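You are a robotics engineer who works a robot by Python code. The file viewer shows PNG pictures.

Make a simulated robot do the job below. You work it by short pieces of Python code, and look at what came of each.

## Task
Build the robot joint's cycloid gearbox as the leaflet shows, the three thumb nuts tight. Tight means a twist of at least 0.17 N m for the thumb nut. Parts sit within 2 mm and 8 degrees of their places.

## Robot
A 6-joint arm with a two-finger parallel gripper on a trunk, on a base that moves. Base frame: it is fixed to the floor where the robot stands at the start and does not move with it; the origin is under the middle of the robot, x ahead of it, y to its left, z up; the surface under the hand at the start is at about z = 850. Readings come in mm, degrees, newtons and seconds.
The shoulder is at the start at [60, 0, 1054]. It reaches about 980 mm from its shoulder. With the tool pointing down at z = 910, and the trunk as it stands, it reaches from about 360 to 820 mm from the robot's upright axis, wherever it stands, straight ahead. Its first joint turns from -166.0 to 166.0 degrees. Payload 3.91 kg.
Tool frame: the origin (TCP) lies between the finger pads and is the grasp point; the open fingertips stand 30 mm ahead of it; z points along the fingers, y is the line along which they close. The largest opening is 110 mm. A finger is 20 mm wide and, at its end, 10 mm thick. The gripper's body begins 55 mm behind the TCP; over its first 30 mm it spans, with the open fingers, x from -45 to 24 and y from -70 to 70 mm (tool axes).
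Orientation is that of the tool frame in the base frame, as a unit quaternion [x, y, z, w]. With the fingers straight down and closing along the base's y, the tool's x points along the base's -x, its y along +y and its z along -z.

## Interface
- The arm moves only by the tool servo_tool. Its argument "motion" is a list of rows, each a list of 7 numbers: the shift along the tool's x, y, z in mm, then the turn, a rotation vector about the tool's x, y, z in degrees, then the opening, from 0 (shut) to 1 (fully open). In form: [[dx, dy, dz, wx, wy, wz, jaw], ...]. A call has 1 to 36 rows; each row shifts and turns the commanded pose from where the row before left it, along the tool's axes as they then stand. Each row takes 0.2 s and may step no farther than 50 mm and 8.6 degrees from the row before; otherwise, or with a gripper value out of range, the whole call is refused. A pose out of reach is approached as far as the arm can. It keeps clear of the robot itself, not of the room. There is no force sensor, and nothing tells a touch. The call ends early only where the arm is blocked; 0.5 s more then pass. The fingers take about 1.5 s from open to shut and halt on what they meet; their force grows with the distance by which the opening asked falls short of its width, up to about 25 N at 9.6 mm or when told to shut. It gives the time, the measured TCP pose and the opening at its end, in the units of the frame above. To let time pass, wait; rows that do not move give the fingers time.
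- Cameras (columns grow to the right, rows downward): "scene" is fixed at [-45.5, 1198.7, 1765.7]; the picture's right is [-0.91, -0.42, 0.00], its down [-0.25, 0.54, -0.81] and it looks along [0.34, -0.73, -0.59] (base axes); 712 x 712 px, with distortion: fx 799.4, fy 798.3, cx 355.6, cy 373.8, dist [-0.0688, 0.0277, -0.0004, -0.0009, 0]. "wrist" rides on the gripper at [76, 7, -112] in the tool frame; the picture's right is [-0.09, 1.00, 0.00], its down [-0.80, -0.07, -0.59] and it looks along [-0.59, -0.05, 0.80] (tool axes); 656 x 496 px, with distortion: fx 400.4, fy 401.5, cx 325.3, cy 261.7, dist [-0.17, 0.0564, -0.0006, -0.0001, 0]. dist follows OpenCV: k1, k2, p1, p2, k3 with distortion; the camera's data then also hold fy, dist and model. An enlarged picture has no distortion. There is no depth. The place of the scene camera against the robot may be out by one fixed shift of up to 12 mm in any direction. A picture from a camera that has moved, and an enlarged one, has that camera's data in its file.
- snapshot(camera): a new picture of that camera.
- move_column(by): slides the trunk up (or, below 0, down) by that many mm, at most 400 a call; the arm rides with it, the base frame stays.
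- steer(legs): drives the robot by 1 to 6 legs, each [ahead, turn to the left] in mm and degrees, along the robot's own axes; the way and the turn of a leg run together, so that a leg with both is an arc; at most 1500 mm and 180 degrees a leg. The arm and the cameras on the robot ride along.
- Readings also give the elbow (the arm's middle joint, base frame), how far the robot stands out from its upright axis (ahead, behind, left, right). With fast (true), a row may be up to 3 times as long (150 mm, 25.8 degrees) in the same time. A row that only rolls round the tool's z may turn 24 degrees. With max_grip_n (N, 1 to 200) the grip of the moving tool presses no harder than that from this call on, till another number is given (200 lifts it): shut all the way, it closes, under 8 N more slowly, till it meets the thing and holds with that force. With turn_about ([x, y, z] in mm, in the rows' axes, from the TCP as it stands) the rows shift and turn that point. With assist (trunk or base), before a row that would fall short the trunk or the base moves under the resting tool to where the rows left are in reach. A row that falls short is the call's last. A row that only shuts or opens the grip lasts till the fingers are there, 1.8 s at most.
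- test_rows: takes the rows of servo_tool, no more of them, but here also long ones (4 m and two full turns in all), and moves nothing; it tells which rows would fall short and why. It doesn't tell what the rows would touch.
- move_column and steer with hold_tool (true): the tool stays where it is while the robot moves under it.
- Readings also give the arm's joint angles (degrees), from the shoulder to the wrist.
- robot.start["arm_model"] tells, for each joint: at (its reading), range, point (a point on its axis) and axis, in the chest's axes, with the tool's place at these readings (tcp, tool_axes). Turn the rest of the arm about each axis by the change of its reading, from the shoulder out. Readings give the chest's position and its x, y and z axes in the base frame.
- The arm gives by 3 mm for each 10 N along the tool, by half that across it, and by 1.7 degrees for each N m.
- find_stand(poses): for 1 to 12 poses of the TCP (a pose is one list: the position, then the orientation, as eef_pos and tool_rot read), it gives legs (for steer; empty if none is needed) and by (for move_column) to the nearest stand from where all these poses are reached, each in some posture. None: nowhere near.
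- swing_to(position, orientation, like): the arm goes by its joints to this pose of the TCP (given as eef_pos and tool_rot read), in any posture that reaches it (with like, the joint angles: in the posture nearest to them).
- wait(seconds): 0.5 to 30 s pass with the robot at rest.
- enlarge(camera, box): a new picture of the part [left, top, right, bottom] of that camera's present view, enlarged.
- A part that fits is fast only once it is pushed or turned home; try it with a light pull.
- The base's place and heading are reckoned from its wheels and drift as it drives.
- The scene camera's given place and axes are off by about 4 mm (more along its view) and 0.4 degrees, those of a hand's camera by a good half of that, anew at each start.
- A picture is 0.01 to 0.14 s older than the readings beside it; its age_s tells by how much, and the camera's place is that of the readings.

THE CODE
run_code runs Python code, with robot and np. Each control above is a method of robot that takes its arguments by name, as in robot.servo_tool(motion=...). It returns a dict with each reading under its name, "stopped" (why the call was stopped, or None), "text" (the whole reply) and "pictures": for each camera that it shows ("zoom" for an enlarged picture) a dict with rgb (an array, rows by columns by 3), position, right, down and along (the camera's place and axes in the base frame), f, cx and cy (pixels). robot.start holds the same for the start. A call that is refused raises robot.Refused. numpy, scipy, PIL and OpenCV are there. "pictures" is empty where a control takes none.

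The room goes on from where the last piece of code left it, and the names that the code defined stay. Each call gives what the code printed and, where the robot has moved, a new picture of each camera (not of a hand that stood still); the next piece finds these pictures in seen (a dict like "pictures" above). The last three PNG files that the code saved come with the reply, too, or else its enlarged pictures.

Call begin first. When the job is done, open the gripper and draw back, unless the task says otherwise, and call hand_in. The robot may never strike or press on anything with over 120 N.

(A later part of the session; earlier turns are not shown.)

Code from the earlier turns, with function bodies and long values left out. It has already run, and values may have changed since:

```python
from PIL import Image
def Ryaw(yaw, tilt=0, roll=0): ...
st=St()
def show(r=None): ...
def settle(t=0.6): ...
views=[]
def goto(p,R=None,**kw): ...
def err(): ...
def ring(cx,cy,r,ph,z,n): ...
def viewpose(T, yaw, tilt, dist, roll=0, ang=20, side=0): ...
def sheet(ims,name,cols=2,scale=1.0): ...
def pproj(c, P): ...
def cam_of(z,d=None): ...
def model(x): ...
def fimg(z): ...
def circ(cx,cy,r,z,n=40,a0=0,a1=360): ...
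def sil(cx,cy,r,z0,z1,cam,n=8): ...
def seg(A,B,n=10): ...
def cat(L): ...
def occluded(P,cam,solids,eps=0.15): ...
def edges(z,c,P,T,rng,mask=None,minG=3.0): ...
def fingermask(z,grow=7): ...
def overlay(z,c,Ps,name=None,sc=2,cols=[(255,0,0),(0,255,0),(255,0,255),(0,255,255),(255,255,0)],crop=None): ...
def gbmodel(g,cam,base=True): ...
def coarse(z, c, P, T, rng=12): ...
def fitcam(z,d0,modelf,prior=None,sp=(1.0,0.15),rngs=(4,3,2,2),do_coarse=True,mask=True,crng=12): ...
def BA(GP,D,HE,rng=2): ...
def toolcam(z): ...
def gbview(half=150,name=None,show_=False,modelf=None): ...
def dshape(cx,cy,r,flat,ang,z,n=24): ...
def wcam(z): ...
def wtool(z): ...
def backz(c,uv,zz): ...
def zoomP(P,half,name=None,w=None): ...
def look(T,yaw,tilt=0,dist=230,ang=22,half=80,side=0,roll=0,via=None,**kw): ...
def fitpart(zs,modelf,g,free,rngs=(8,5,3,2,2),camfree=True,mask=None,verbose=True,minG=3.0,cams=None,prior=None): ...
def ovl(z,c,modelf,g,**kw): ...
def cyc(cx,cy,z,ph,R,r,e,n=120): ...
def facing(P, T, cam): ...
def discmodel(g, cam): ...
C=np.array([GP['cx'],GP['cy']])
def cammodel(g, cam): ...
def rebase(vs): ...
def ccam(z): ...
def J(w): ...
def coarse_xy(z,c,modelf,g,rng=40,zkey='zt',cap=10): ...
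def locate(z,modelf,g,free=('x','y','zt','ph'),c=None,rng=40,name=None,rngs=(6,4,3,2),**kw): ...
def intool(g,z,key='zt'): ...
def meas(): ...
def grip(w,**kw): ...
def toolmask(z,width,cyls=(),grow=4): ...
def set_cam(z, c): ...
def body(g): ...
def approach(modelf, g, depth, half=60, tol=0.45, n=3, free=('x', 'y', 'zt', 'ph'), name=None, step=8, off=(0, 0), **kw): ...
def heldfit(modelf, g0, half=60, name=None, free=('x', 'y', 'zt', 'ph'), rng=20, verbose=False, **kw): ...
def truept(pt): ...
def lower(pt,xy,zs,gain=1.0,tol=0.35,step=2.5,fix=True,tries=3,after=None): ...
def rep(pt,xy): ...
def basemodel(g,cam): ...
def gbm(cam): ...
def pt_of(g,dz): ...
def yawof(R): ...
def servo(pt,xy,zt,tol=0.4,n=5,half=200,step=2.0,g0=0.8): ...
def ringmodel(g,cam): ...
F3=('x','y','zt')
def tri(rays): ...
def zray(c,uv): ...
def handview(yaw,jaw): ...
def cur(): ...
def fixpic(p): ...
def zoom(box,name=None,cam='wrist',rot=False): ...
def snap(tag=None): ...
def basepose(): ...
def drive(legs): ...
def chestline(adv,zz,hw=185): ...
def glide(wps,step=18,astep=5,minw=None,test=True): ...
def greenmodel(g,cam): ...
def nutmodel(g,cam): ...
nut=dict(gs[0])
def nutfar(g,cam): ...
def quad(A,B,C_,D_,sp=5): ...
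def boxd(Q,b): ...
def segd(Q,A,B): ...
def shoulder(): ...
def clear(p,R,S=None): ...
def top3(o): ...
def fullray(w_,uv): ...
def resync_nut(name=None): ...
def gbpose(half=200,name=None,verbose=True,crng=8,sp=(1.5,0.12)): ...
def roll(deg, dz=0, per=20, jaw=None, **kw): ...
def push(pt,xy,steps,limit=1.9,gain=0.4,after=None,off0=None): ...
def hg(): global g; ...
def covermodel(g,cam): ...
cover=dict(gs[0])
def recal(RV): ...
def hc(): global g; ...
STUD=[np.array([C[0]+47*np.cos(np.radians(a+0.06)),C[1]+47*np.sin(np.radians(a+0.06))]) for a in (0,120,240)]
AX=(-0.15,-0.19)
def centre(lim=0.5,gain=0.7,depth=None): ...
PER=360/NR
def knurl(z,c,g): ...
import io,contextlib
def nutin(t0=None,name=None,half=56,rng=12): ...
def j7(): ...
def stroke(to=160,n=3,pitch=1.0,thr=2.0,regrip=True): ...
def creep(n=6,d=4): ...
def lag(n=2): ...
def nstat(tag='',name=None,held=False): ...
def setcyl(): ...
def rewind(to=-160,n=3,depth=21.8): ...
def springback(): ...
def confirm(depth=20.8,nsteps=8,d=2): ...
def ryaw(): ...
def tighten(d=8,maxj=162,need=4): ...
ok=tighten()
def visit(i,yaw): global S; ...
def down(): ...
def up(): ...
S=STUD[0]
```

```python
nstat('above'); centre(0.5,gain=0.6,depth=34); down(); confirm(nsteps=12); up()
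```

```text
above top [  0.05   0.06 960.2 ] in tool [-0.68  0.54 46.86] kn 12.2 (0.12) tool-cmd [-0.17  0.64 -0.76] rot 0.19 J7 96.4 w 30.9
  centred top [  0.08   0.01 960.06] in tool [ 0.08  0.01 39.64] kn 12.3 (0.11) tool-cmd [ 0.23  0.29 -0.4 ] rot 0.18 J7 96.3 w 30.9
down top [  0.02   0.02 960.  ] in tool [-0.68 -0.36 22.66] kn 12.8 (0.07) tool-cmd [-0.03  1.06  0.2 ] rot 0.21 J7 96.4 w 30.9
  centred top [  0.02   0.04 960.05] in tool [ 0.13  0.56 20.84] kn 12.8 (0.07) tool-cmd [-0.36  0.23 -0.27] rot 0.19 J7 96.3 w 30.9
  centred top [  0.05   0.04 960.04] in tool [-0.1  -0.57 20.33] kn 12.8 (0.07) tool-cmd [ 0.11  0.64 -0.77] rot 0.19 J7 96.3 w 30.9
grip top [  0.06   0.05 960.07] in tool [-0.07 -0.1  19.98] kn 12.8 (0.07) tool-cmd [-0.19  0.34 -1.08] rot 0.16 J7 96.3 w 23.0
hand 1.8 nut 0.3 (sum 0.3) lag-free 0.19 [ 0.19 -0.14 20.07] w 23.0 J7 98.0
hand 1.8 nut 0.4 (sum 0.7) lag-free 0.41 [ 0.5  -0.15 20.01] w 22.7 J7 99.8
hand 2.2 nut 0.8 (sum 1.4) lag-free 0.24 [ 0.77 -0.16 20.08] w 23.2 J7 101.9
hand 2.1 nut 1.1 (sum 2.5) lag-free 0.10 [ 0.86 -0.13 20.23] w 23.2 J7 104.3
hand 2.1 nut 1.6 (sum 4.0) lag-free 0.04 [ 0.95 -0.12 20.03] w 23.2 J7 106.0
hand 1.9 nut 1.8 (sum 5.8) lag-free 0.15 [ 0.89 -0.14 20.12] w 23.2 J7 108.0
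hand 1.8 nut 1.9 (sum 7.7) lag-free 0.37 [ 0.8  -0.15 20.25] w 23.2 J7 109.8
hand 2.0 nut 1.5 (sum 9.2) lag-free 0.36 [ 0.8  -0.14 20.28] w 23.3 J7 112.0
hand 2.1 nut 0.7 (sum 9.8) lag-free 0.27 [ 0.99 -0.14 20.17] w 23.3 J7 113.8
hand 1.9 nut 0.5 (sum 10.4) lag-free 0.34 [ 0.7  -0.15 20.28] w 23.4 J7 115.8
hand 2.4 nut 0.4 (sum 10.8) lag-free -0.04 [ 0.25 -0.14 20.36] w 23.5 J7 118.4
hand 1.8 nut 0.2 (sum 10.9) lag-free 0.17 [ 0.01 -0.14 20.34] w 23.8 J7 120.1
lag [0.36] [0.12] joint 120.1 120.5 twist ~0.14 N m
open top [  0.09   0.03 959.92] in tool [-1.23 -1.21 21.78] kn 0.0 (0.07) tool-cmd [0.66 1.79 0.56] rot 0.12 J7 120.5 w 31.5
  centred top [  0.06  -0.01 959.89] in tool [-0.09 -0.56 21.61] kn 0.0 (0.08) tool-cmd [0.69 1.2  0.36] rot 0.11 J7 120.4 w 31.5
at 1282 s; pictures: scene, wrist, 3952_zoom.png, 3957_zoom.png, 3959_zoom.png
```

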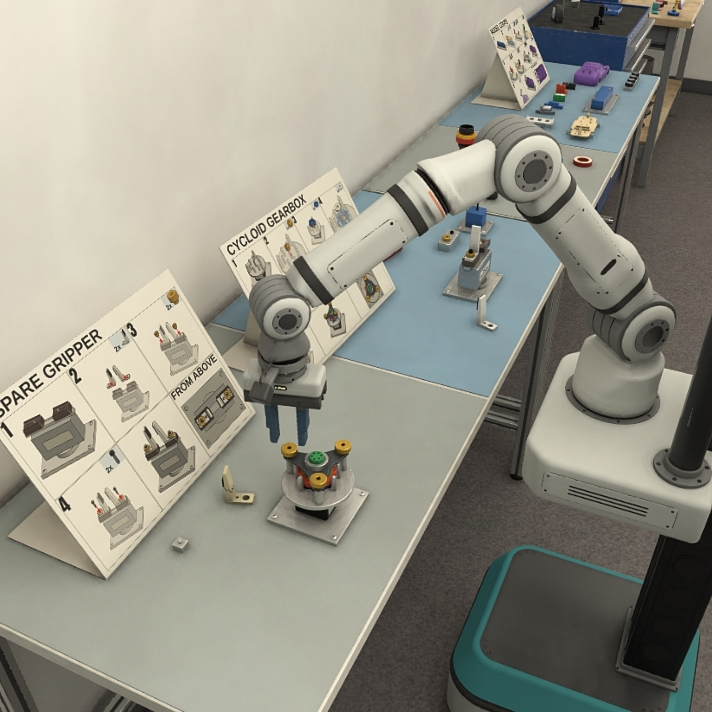

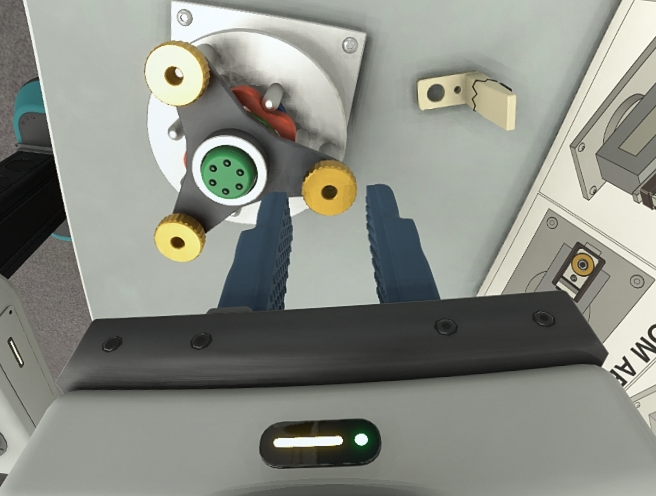

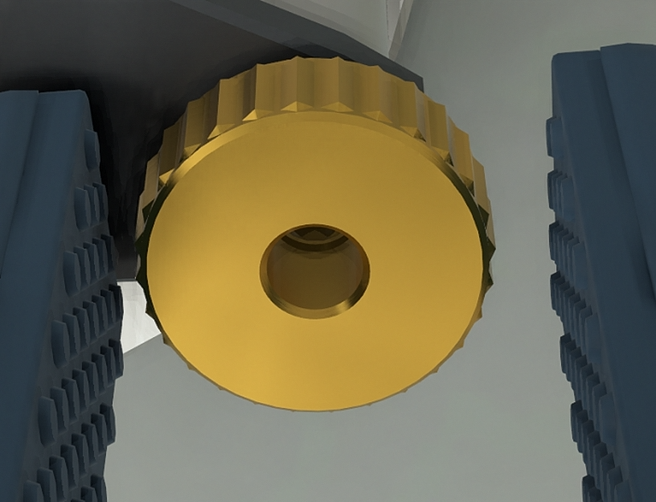

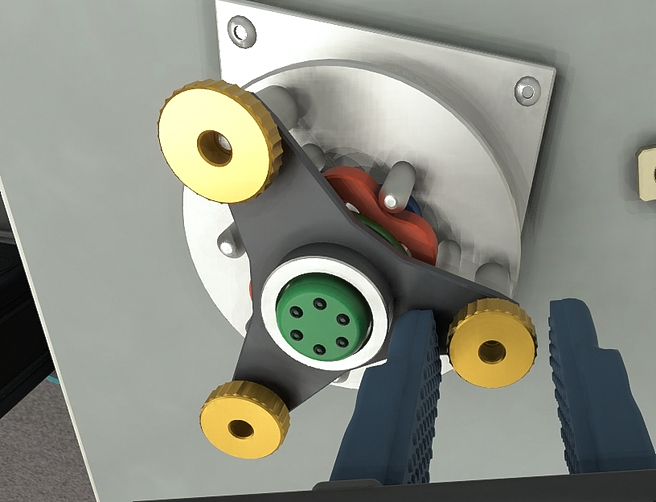

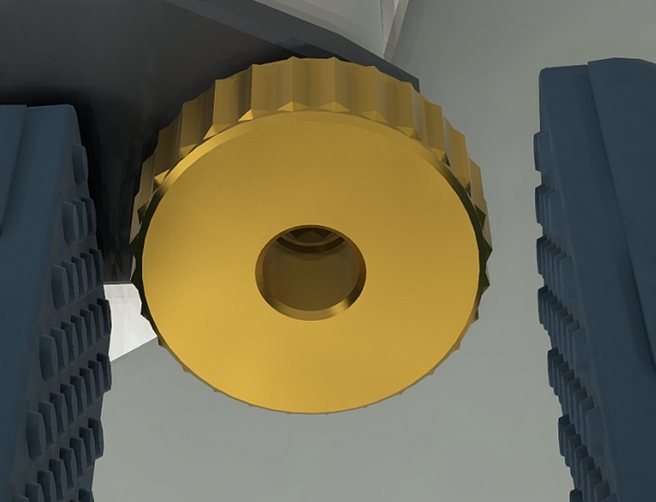

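```python
def quiet(f,*a,**k):
    with contextlib.redirect_stdout(io.StringIO()): return f(*a,**k)
def work(n=8,d=10,depth=20.5):
    log=[]; quiet(nstat)
    for k in range(n):
        quiet(centre,0.8,0.55,depth)
        k0=st.kn; y0=yawof(st.tR)
        grip(0); roll(d,per=d); gbpose(verbose=False); ya=yawof(st.tR); w=st.r['width']
        grip(31); settle(0.5); quiet(nstat); y=yawof(st.tR)
        dy=-((y-y0+180)%360-180); dk=(st.kn-k0+1.5)%PER-1.5; sb=(ya-y+180)%360-180
        log.append((dy-dk,sb)); print('J7 %.0f hand %.1f nut %.1f spring-back %.2f (%.2f N m)'%(j7(),dy,dy-dk,sb,sb/1.7),'w',w,st.nt,'top %.2f'%st.ztop)
    return np.array(log)
roll(-60,per=20); settle(0.6)
nstat('above'); centre(0.5,gain=0.6,depth=34); down()
L=work(9); print(L[:,0].sum())
```

```text
above top [  0.01   0.06 960.21] in tool [-0.14  0.09 46.53] kn 3.8 (0.13) tool-cmd [-0.02  0.92 -0.39] rot 0.17 J7 60.2 w 31.5
  centred top [  0.02   0.04 960.15] in tool [ 0.59  0.84 38.16] kn 4.2 (0.10) tool-cmd [ 0.47 -0.19 -1.29] rot 0.13 J7 60.2 w 31.5
  centred top [ -0.05   0.07 960.4 ] in tool [ 0.84 -0.98 36.9 ] kn 4.1 (0.11) tool-cmd [ 1.35  0.88 -0.57] rot 0.14 J7 60.2 w 31.5
  centred top [  0.01   0.12 960.21] in tool [-0.55  0.21 36.49] kn 4.2 (0.10) tool-cmd [ 0.4   0.43 -0.13] rot 0.14 J7 60.3 w 31.5
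down top [ -0.     0.12 960.  ] in tool [-0.67  0.14 22.36] kn 4.5 (0.07) tool-cmd [0.27 0.48 0.02] rot 0.15 J7 60.3 w 31.5
J7 70 hand 10.0 nut 0.1 spring-back 0.03 (0.02 N m) w 23.4 [-0.96 -0.84 21.62] top 960.08
pnp res 0.46 n 138 tool [431.29 423.15 981.03] tool-cmd [0.68 0.54 0.33] rot-cmd [-0.23  0.26  0.79]
J7 80 hand 10.3 nut 0.3 spring-back 0.94 (0.55 N m) w 23.1 [ 0.08 -0.21 20.92] top 960.20
J7 90 hand 9.8 nut 6.2 spring-back 0.66 (0.39 N m) w 23.0 [-0.32 -0.26 21.49] top 960.21
pnp res 0.65 n 124 tool [430.38 422.66 980.55] tool-cmd [-0.27  0.14  0.4 ] rot-cmd [-0.11  0.26  0.68]
J7 100 hand 10.0 nut 4.1 spring-back 0.69 (0.41 N m) w 23.8 [-0.14 -0.26 19.58] top 960.25
pnp res 0.33 n 166 tool [430.71 423.68 980.37] tool-cmd [ 0.1   1.18 -0.29] rot-cmd [0.14 0.16 0.49]
J7 110 hand 9.9 nut 0.0 spring-back 0.36 (0.21 N m) w 23.6 [-0.63  0.63 20.66] top 960.34
J7 120 hand 9.9 nut 0.2 spring-back 0.26 (0.15 N m) w 23.1 [-0.1  -0.25 20.06] top 960.08
pnp res 0.55 n 157 tool [430.97 422.18 980.12] tool-cmd [-0.16 -0.28 -0.46] rot-cmd [-0.32  0.13  0.59]
J7 130 hand 10.2 nut 2.6 spring-back 0.59 (0.35 N m) w 23.5 [-0.25 -0.27 20.69] top 959.76
pnp res 0.56 n 170 tool [431.24 422.81 979.15] tool-cmd [ 0.11  0.36 -1.42] rot-cmd [-0.33  0.48  0.56]
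J7 140 hand 9.9 nut -0.2 spring-back 0.46 (0.27 N m) w 23.6 [-0.69 -0.41 20.05] top 959.88
J7 150 hand 10.0 nut 0.1 spring-back 0.01 (0.01 N m) w 23.1 [-1.1  -0.35 20.7 ] top 959.74
13.464897417202542
at 1320 s; pictures: scene, wrist, 4122_zoom.png, 4126_zoom.png, 4128_zoom.png
```

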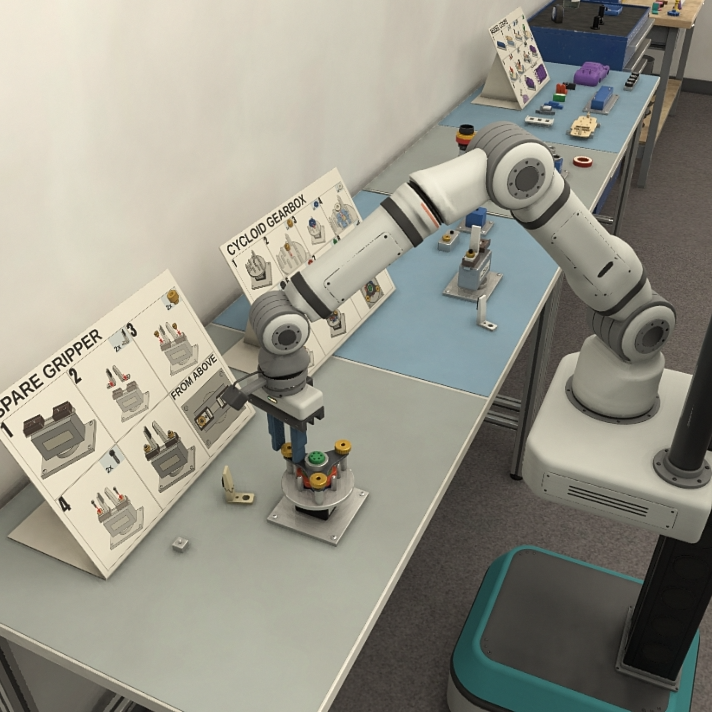

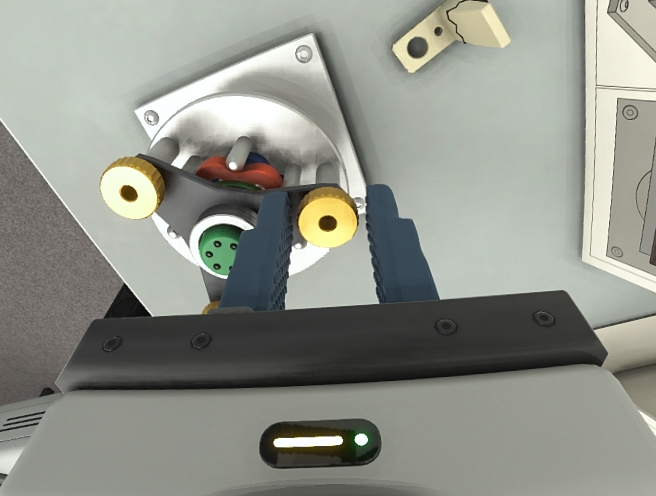

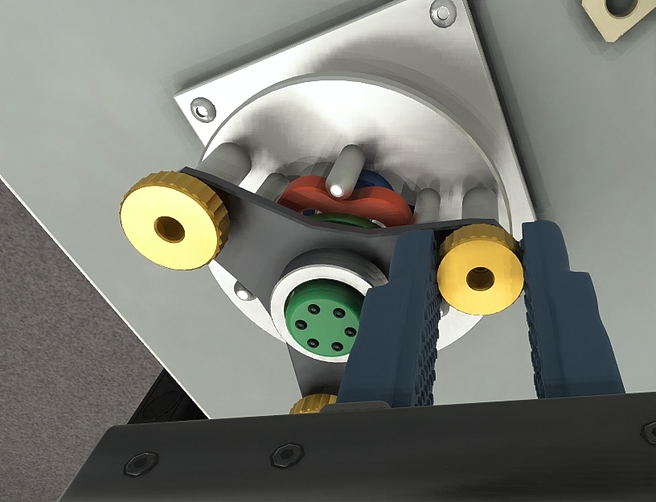

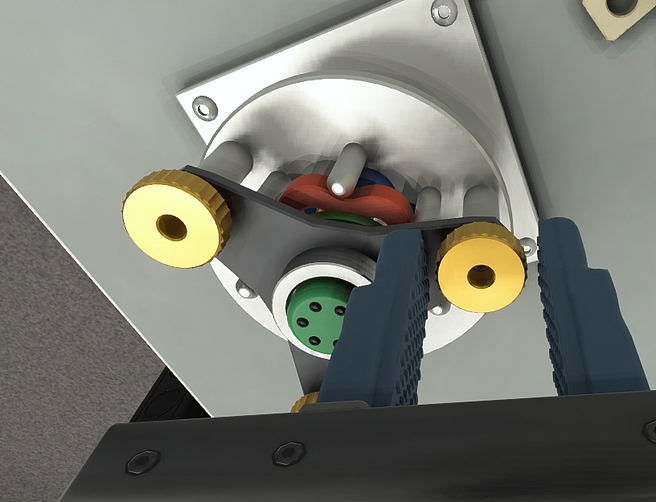

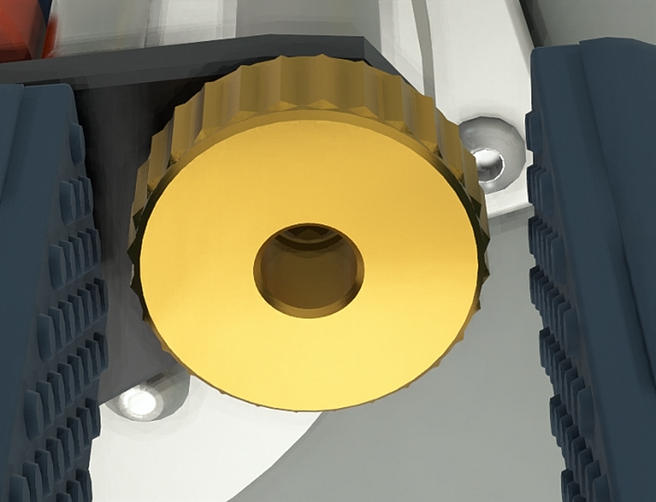

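```python
quiet(up)
roll(30-j7(),per=20); settle(0.6)
def visit(i,yaw):
    global S
    S=STUD[i]; st.ztop=960.2
    goto([S[0],S[1],1007],Ryaw(yaw),step=14); settle(0.7); nstat('above')
    quiet(centre,0.5,0.6,33); quiet(down); print(st.nt)
visit(2,15); L=work(9); print(L[:,0].sum()); quiet(up)
roll(0-j7(),per=20); settle(0.6)
visit(1,65); L=work(9); print(L[:,0].sum()); quiet(up)
```

```text
above top [ -0.11   0.03 960.29] in tool [ 0.25 -0.41 47.83] kn 1.8 (0.10) tool-cmd [0.03 0.49 1.12] rot -0.08 J7 32.7 w 31.1
[-0.06 -0.21 23.72]
pnp res 0.60 n 164 tool [359.17 382.54 981.24] tool-cmd [-0.18  1.33  0.75] rot-cmd [-0.08  0.19  0.42]
J7 42 hand 9.7 nut 0.0 spring-back 0.18 (0.10 N m) w 23.0 [-0.42 -0.13 20.69] top 960.10
J7 52 hand 10.1 nut 1.0 spring-back 0.21 (0.12 N m) w 22.9 [-0.12 -0.32 21.74] top 959.94
pnp res 0.65 n 173 tool [359.91 382.79 981.07] tool-cmd [0.58 1.65 1.27] rot-cmd [-0.21  0.18  0.65]
J7 63 hand 10.3 nut 0.4 spring-back 0.77 (0.45 N m) w 23.4 [ 0.19 -0.19 21.1 ] top 959.93
J7 73 hand 9.8 nut -0.1 spring-back -0.02 (-0.01 N m) w 23.2 [-0.47 -0.18 20.25] top 960.07
pnp res 0.61 n 167 tool [359.67 383.03 980.43] tool-cmd [0.34 1.89 0.62] rot-cmd [-0.16  0.2   0.81]
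J7 83 hand 10.2 nut 0.4 spring-back 0.96 (0.57 N m) w 23.2 [-0.36 -0.2  19.75] top 960.15
pnp res 0.34 n 174 tool [360.66 382.47 979.83] tool-cmd [1.33 1.33 0.02] rot-cmd [-0.12  0.17  0.71]
J7 93 hand 10.0 nut 0.2 spring-back 0.83 (0.49 N m) w 23.4 [-0.03  0.75 20.44] top 960.13
pnp res 0.49 n 125 tool [358.88 383.13 981.45] tool-cmd [-0.77  1.58  1.62] rot-cmd [0.1  0.02 0.38]
J7 103 hand 9.7 nut 0.0 spring-back 0.18 (0.11 N m) w 23.2 [-0.2   1.   20.25] top 959.75
pnp res 0.70 n 134 tool [359.77 382.6  980.86] tool-cmd [-0.43  0.69  0.89] rot-cmd [-0.39 -0.09  0.58]
J7 112 hand 10.3 nut 0.5 spring-back 0.65 (0.38 N m) w 23.3 [ 0.2  -0.23 20.37] top 960.00
pnp res 0.67 n 117 tool [359.53 382.8  980.45] tool-cmd [-0.67  0.89  0.48] rot-cmd [-0.11  0.01  0.76]
J7 123 hand 9.9 nut 0.3 spring-back 0.72 (0.42 N m) w 23.6 [-0.28 -0.44 20.34] top 960.01
2.7070112722466355
above top [ -0.17  -0.12 960.45] in tool [ 1.09  0.13 47.35] kn 10.4 (0.14) tool-cmd [0.54 1.01 0.8 ] rot 0.17 J7 -12.0 w 30.5
[ 0.25 -0.64 22.3 ]
pnp res 0.57 n 146 tool [360.87 463.54 981.65] tool-cmd [0.78 0.53 0.14] rot-cmd [-0.19  0.5   0.91]
J7 -2 hand 10.0 nut 6.4 spring-back 0.77 (0.45 N m) w 23.2 [ 0.09  1.35 21.21] top 960.10
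pnp res 0.73 n 153 tool [360.45 463.48 981.18] tool-cmd [1.13 0.1  0.06] rot-cmd [0.01 0.09 0.69]
J7 8 hand 10.3 nut 5.5 spring-back 0.77 (0.45 N m) w 23.5 [ 0.5   0.36 20.55] top 960.23
pnp res 0.75 n 161 tool [360.03 463.66 981.58] tool-cmd [1.18 0.31 0.49] rot-cmd [0.08 0.06 0.52]
J7 18 hand 10.1 nut -0.3 spring-back 0.65 (0.38 N m) w 23.6 [ 0.   -0.11 20.87] top 960.13
pnp res 0.54 n 167 tool [359.94 463.69 981.61] tool-cmd [1.09 0.35 0.52] rot-cmd [-0.05  0.05  0.5 ]
J7 28 hand 9.6 nut -0.1 spring-back 0.25 (0.15 N m) w 23.0 [-0.63 -0.12 21.44] top 960.11
pnp res 0.44 n 167 tool [360.83 464.26 979.67] tool-cmd [ 1.76  0.77 -0.91] rot-cmd [-0.27  0.11  0.96]
J7 38 hand 10.2 nut 1.1 spring-back 0.88 (0.52 N m) w 23.3 [ 0.14 -1.11 21.48] top 960.17
pnp res 0.62 n 171 tool [361.38 464.33 980.72] tool-cmd [2.34 1.37 0.68] rot-cmd [-0.38  0.19  0.57]
J7 48 hand 9.8 nut 0.4 spring-back 0.31 (0.18 N m) w 23.7 [ 0.2  -1.13 20.03] top 960.20
pnp res 0.59 n 170 tool [360.32 464.28 980.27] tool-cmd [ 1.42  1.86 -0.02] rot-cmd [-0.28  0.26  0.53]
J7 58 hand 10.1 nut -0.1 spring-back 0.35 (0.21 N m) w 23.2 [-0.13  0.77 20.08] top 960.45
pnp res 0.80 n 134 tool [359.8  464.44 981.2 ] tool-cmd [0.87 1.49 0.67] rot-cmd [-0.12  0.29  0.81]
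J7 68 hand 10.2 nut 0.7 spring-back 0.79 (0.47 N m) w 23.6 [-2.06  0.48 20.12] top 960.43
pnp res 0.63 n 133 tool [361.2  464.55 982.76] tool-cmd [1.16 1.52 2.03] rot-cmd [-0.2   0.28  0.42]
J7 78 hand 9.9 nut 0.3 spring-back 0.30 (0.18 N m) w 23.6 [ 0.27 -0.21 21.52] top 960.44
13.962533965587076
at 1409 s; pictures: scene, wrist, 4479_zoom.png, 4483_zoom.png, 4485_zoom.png
```

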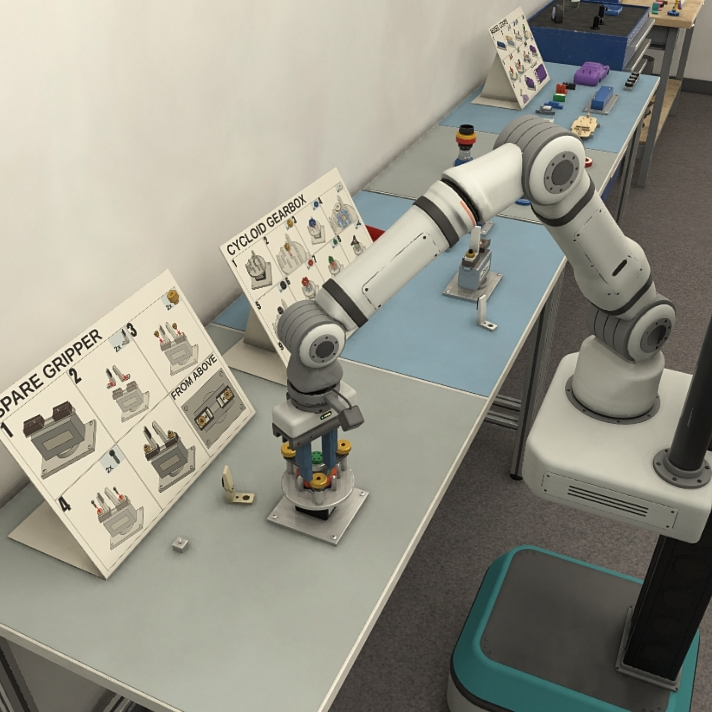

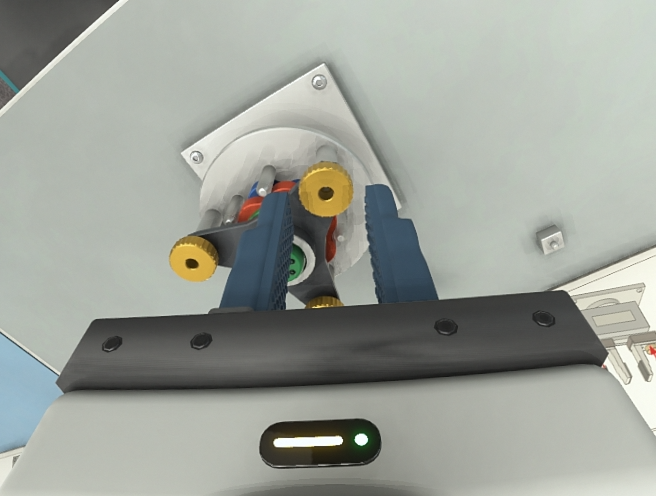

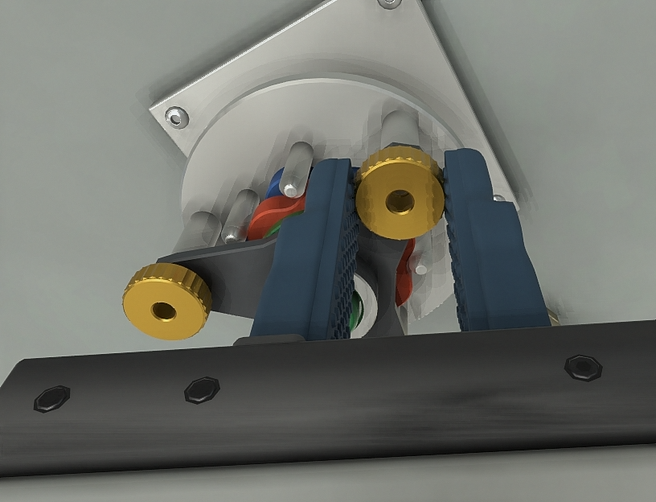

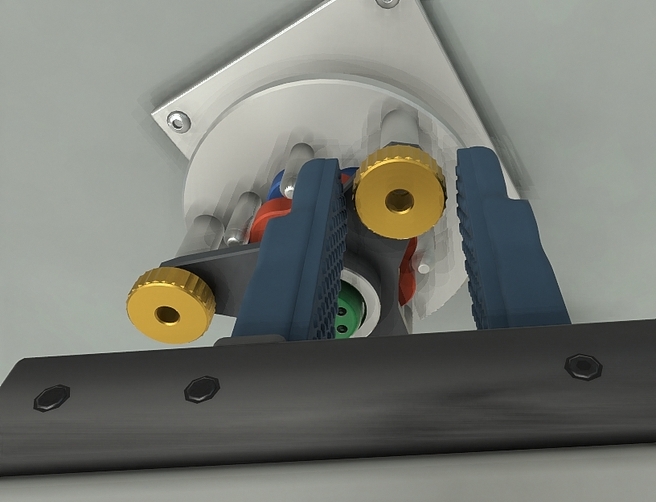

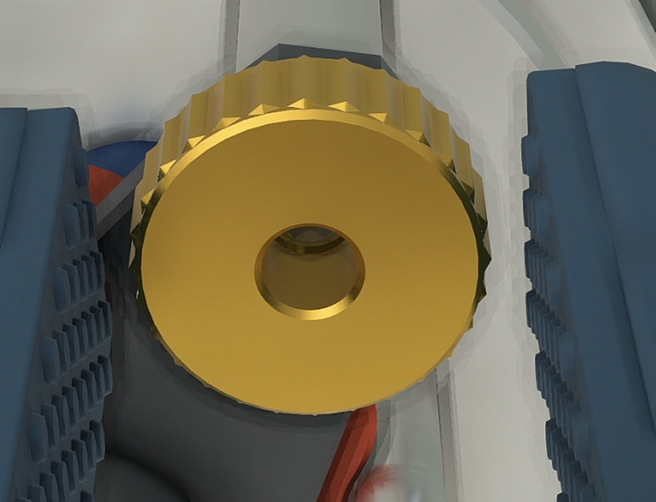

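```python
goto(st.cp+[0,0,20],step=8); grip(110)
glide([([405,423,1035],Ryaw(0))],step=14); settle(0.7)
z,c=gbpose()
g=dict(cover); g.update(x=C[0],y=C[1],zt=956,ph=0.06)
for s in STUD:
    gn=dict(nut); gn.update(x=s[0],y=s[1],zt=960.2)
    gn=quiet(locate,z,nutmodel,gn,free=F3,c=c,rng=0); print('nut',round(gn['x']-s[0],2),round(gn['y']-s[1],2),round(gn['zt'],2))
try:
    g=locate(z,covermodel,g,free=F3,c=c,rng=0,minG=2,rngs=(3,2,1.5))
except Exception as e: print(e)
Image.fromarray(z['rgb']).save('final_top.png')
glide([([380,330,1120],Ryaw(0)),([370,150,1180],Ryaw(0))],step=25); settle(0.6); show()
zs=zoom([260,425,380,545],'s.png',cam='scene')
```

```text
pnp res 0.19 n 167 tool [ 406.27  423.86 1035.37] tool-cmd [1.27 0.86 0.37] rot-cmd [ 0.1   0.1  -0.14]
nut -5.62 0.22 969.91
nut -1.91 -1.79 969.72
nut -1.87 2.41 969.59
{'x': 384.25, 'y': 423.49, 'zt': 956.68} res [0.2] [168] ds 
t 1418.6 pos [ 369.4  151.9 1180.6] yaw -0.23 z [-0.002, 0.002, -1.0] w 110.2 J [-22.0, -1.9, 0.0, 110.0, 0.1, 72.0, 22.6] stopped None
at 1419 s; pictures: scene, wrist, final_top.png, s.png
```

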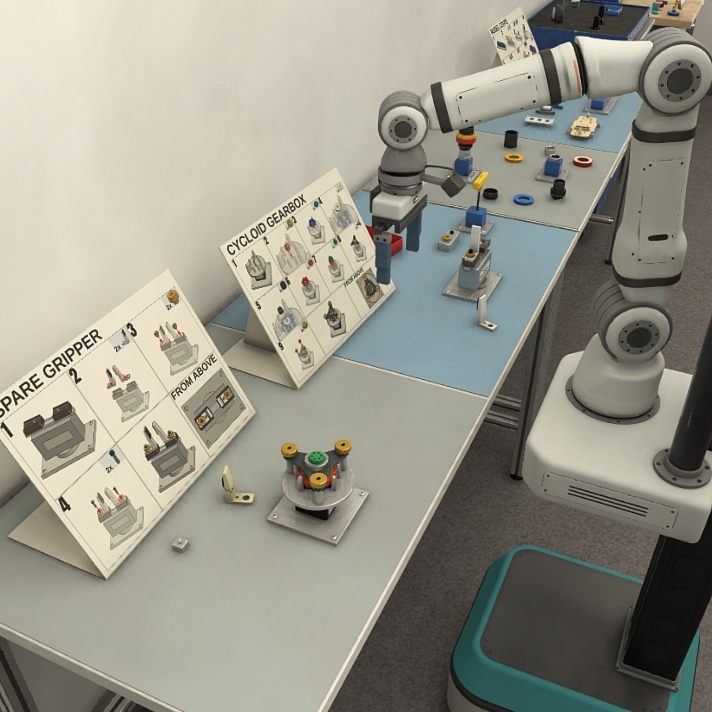

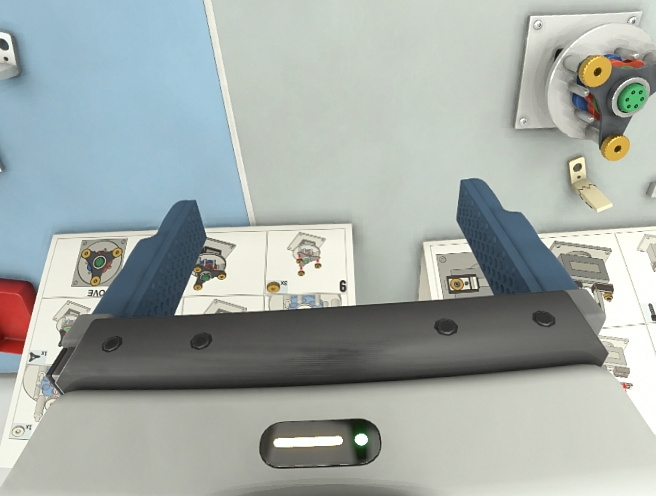

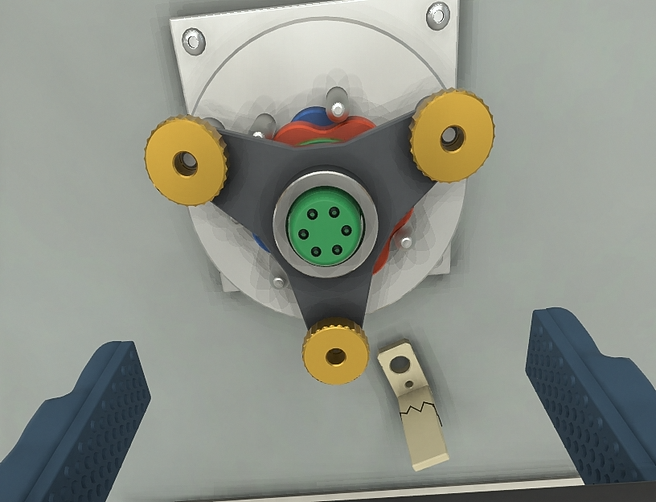

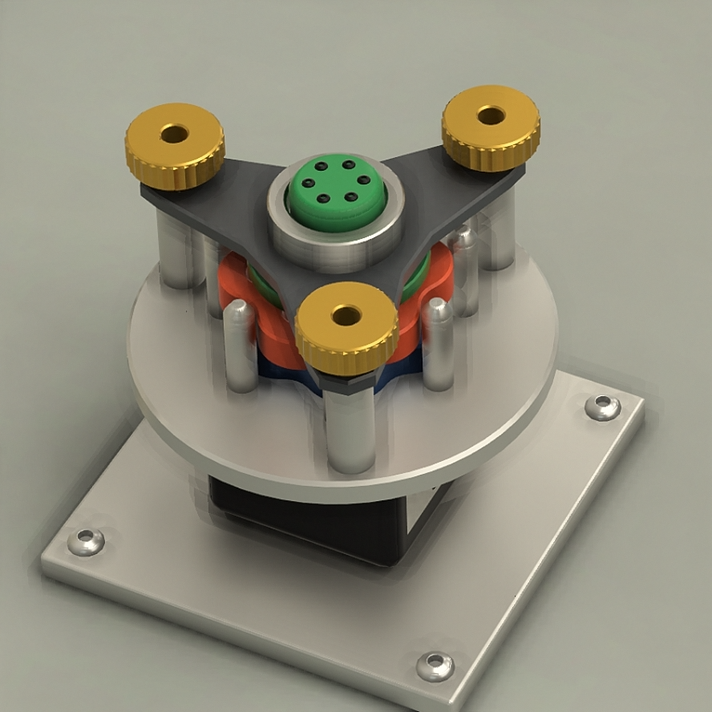

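```python
Ps=[]
for s in STUD:
    gn=dict(nut); gn.update(x=s[0],y=s[1],zt=960.2)
    Ps.append(nutmodel(gn,c[0])[0])
    gn=locate(z,nutmodel,gn,free=('zt','r'),c=c,rng=0,rngs=(3,2,1.5))
overlay(z,c,np.vstack(Ps),'chk.png')
z1=zoom([60,225,360,330],'leaf.png',rot=True)
zs=zoom([215,160,405,395],'leaf2.png',cam='scene')
```

```text
{'zt': 960.47, 'r': 11.85} res [0.3] [121] ds 
{'zt': 960.13, 'r': 11.79} res [0.15] [130] ds 
{'zt': 960.03, 'r': 11.79} res [0.11] [130] ds
at 1419 s; pictures: chk.png, leaf.png, leaf2.png
```

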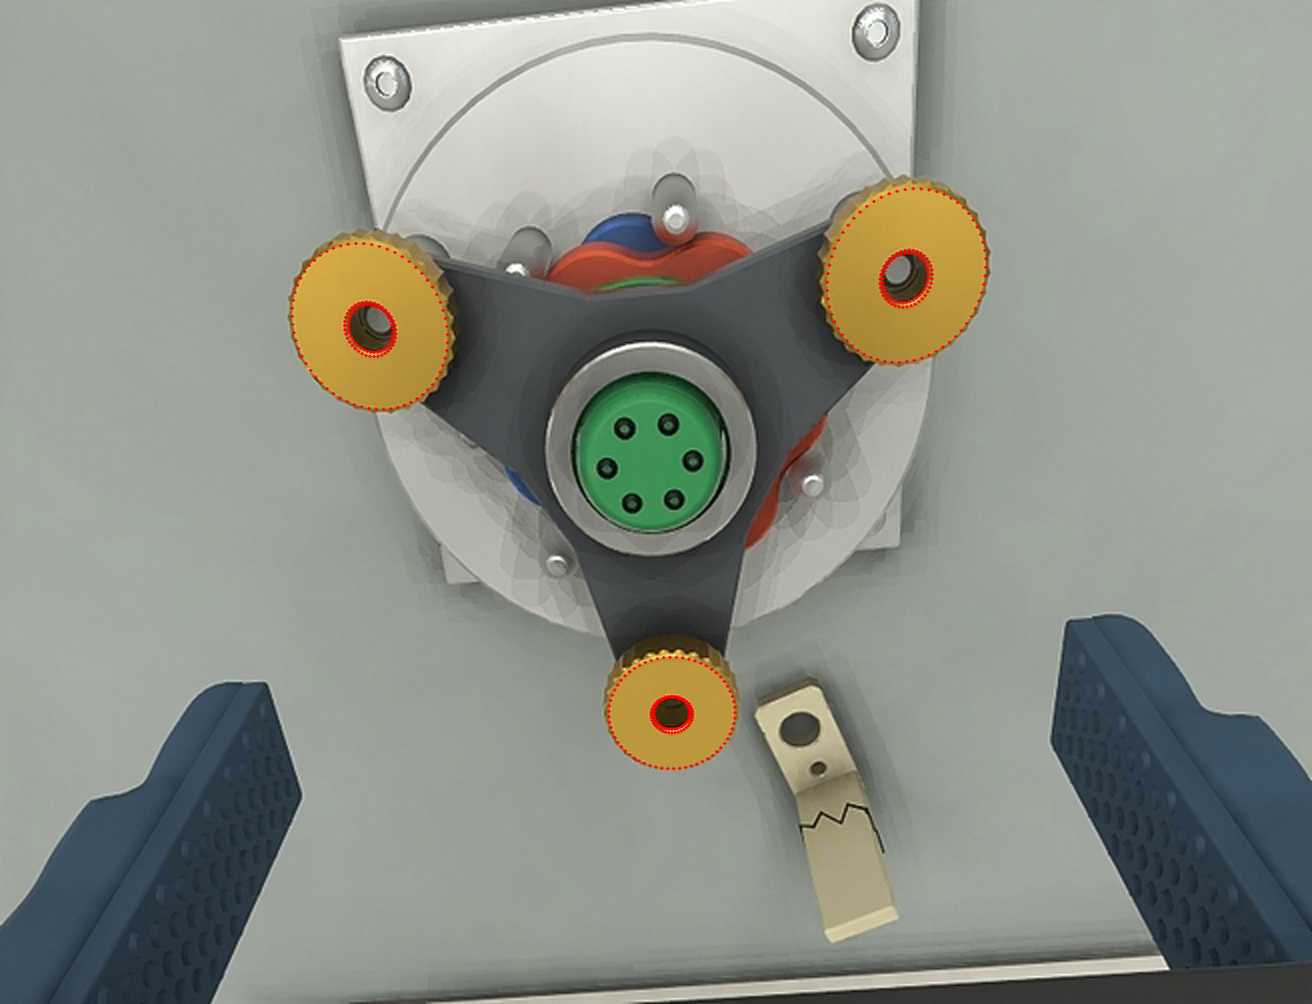

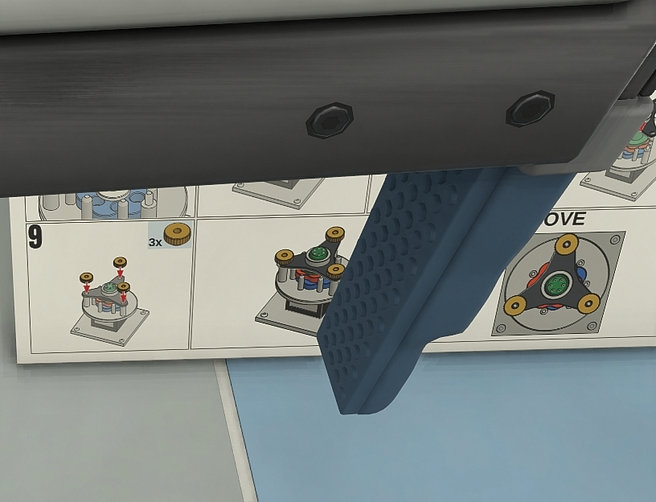

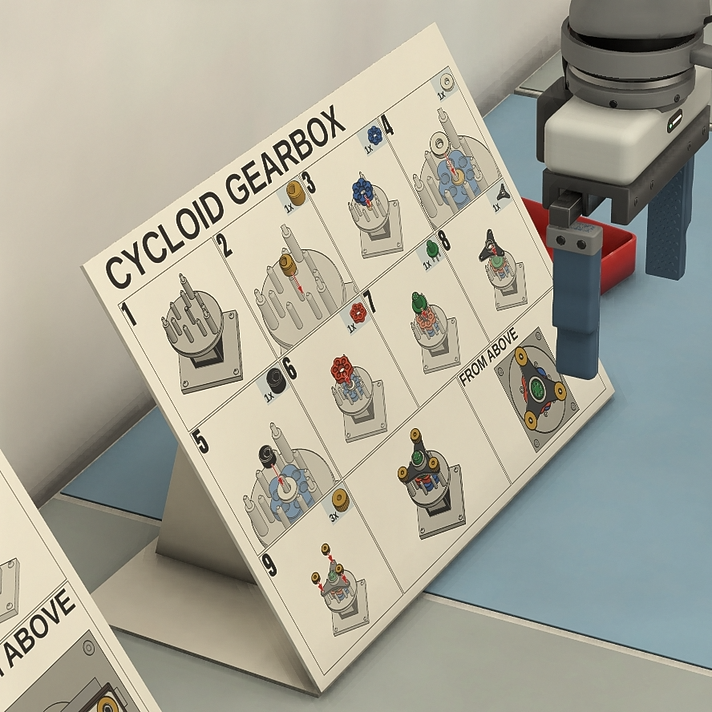

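Request:
hand_in()

```text
Handed in.
```

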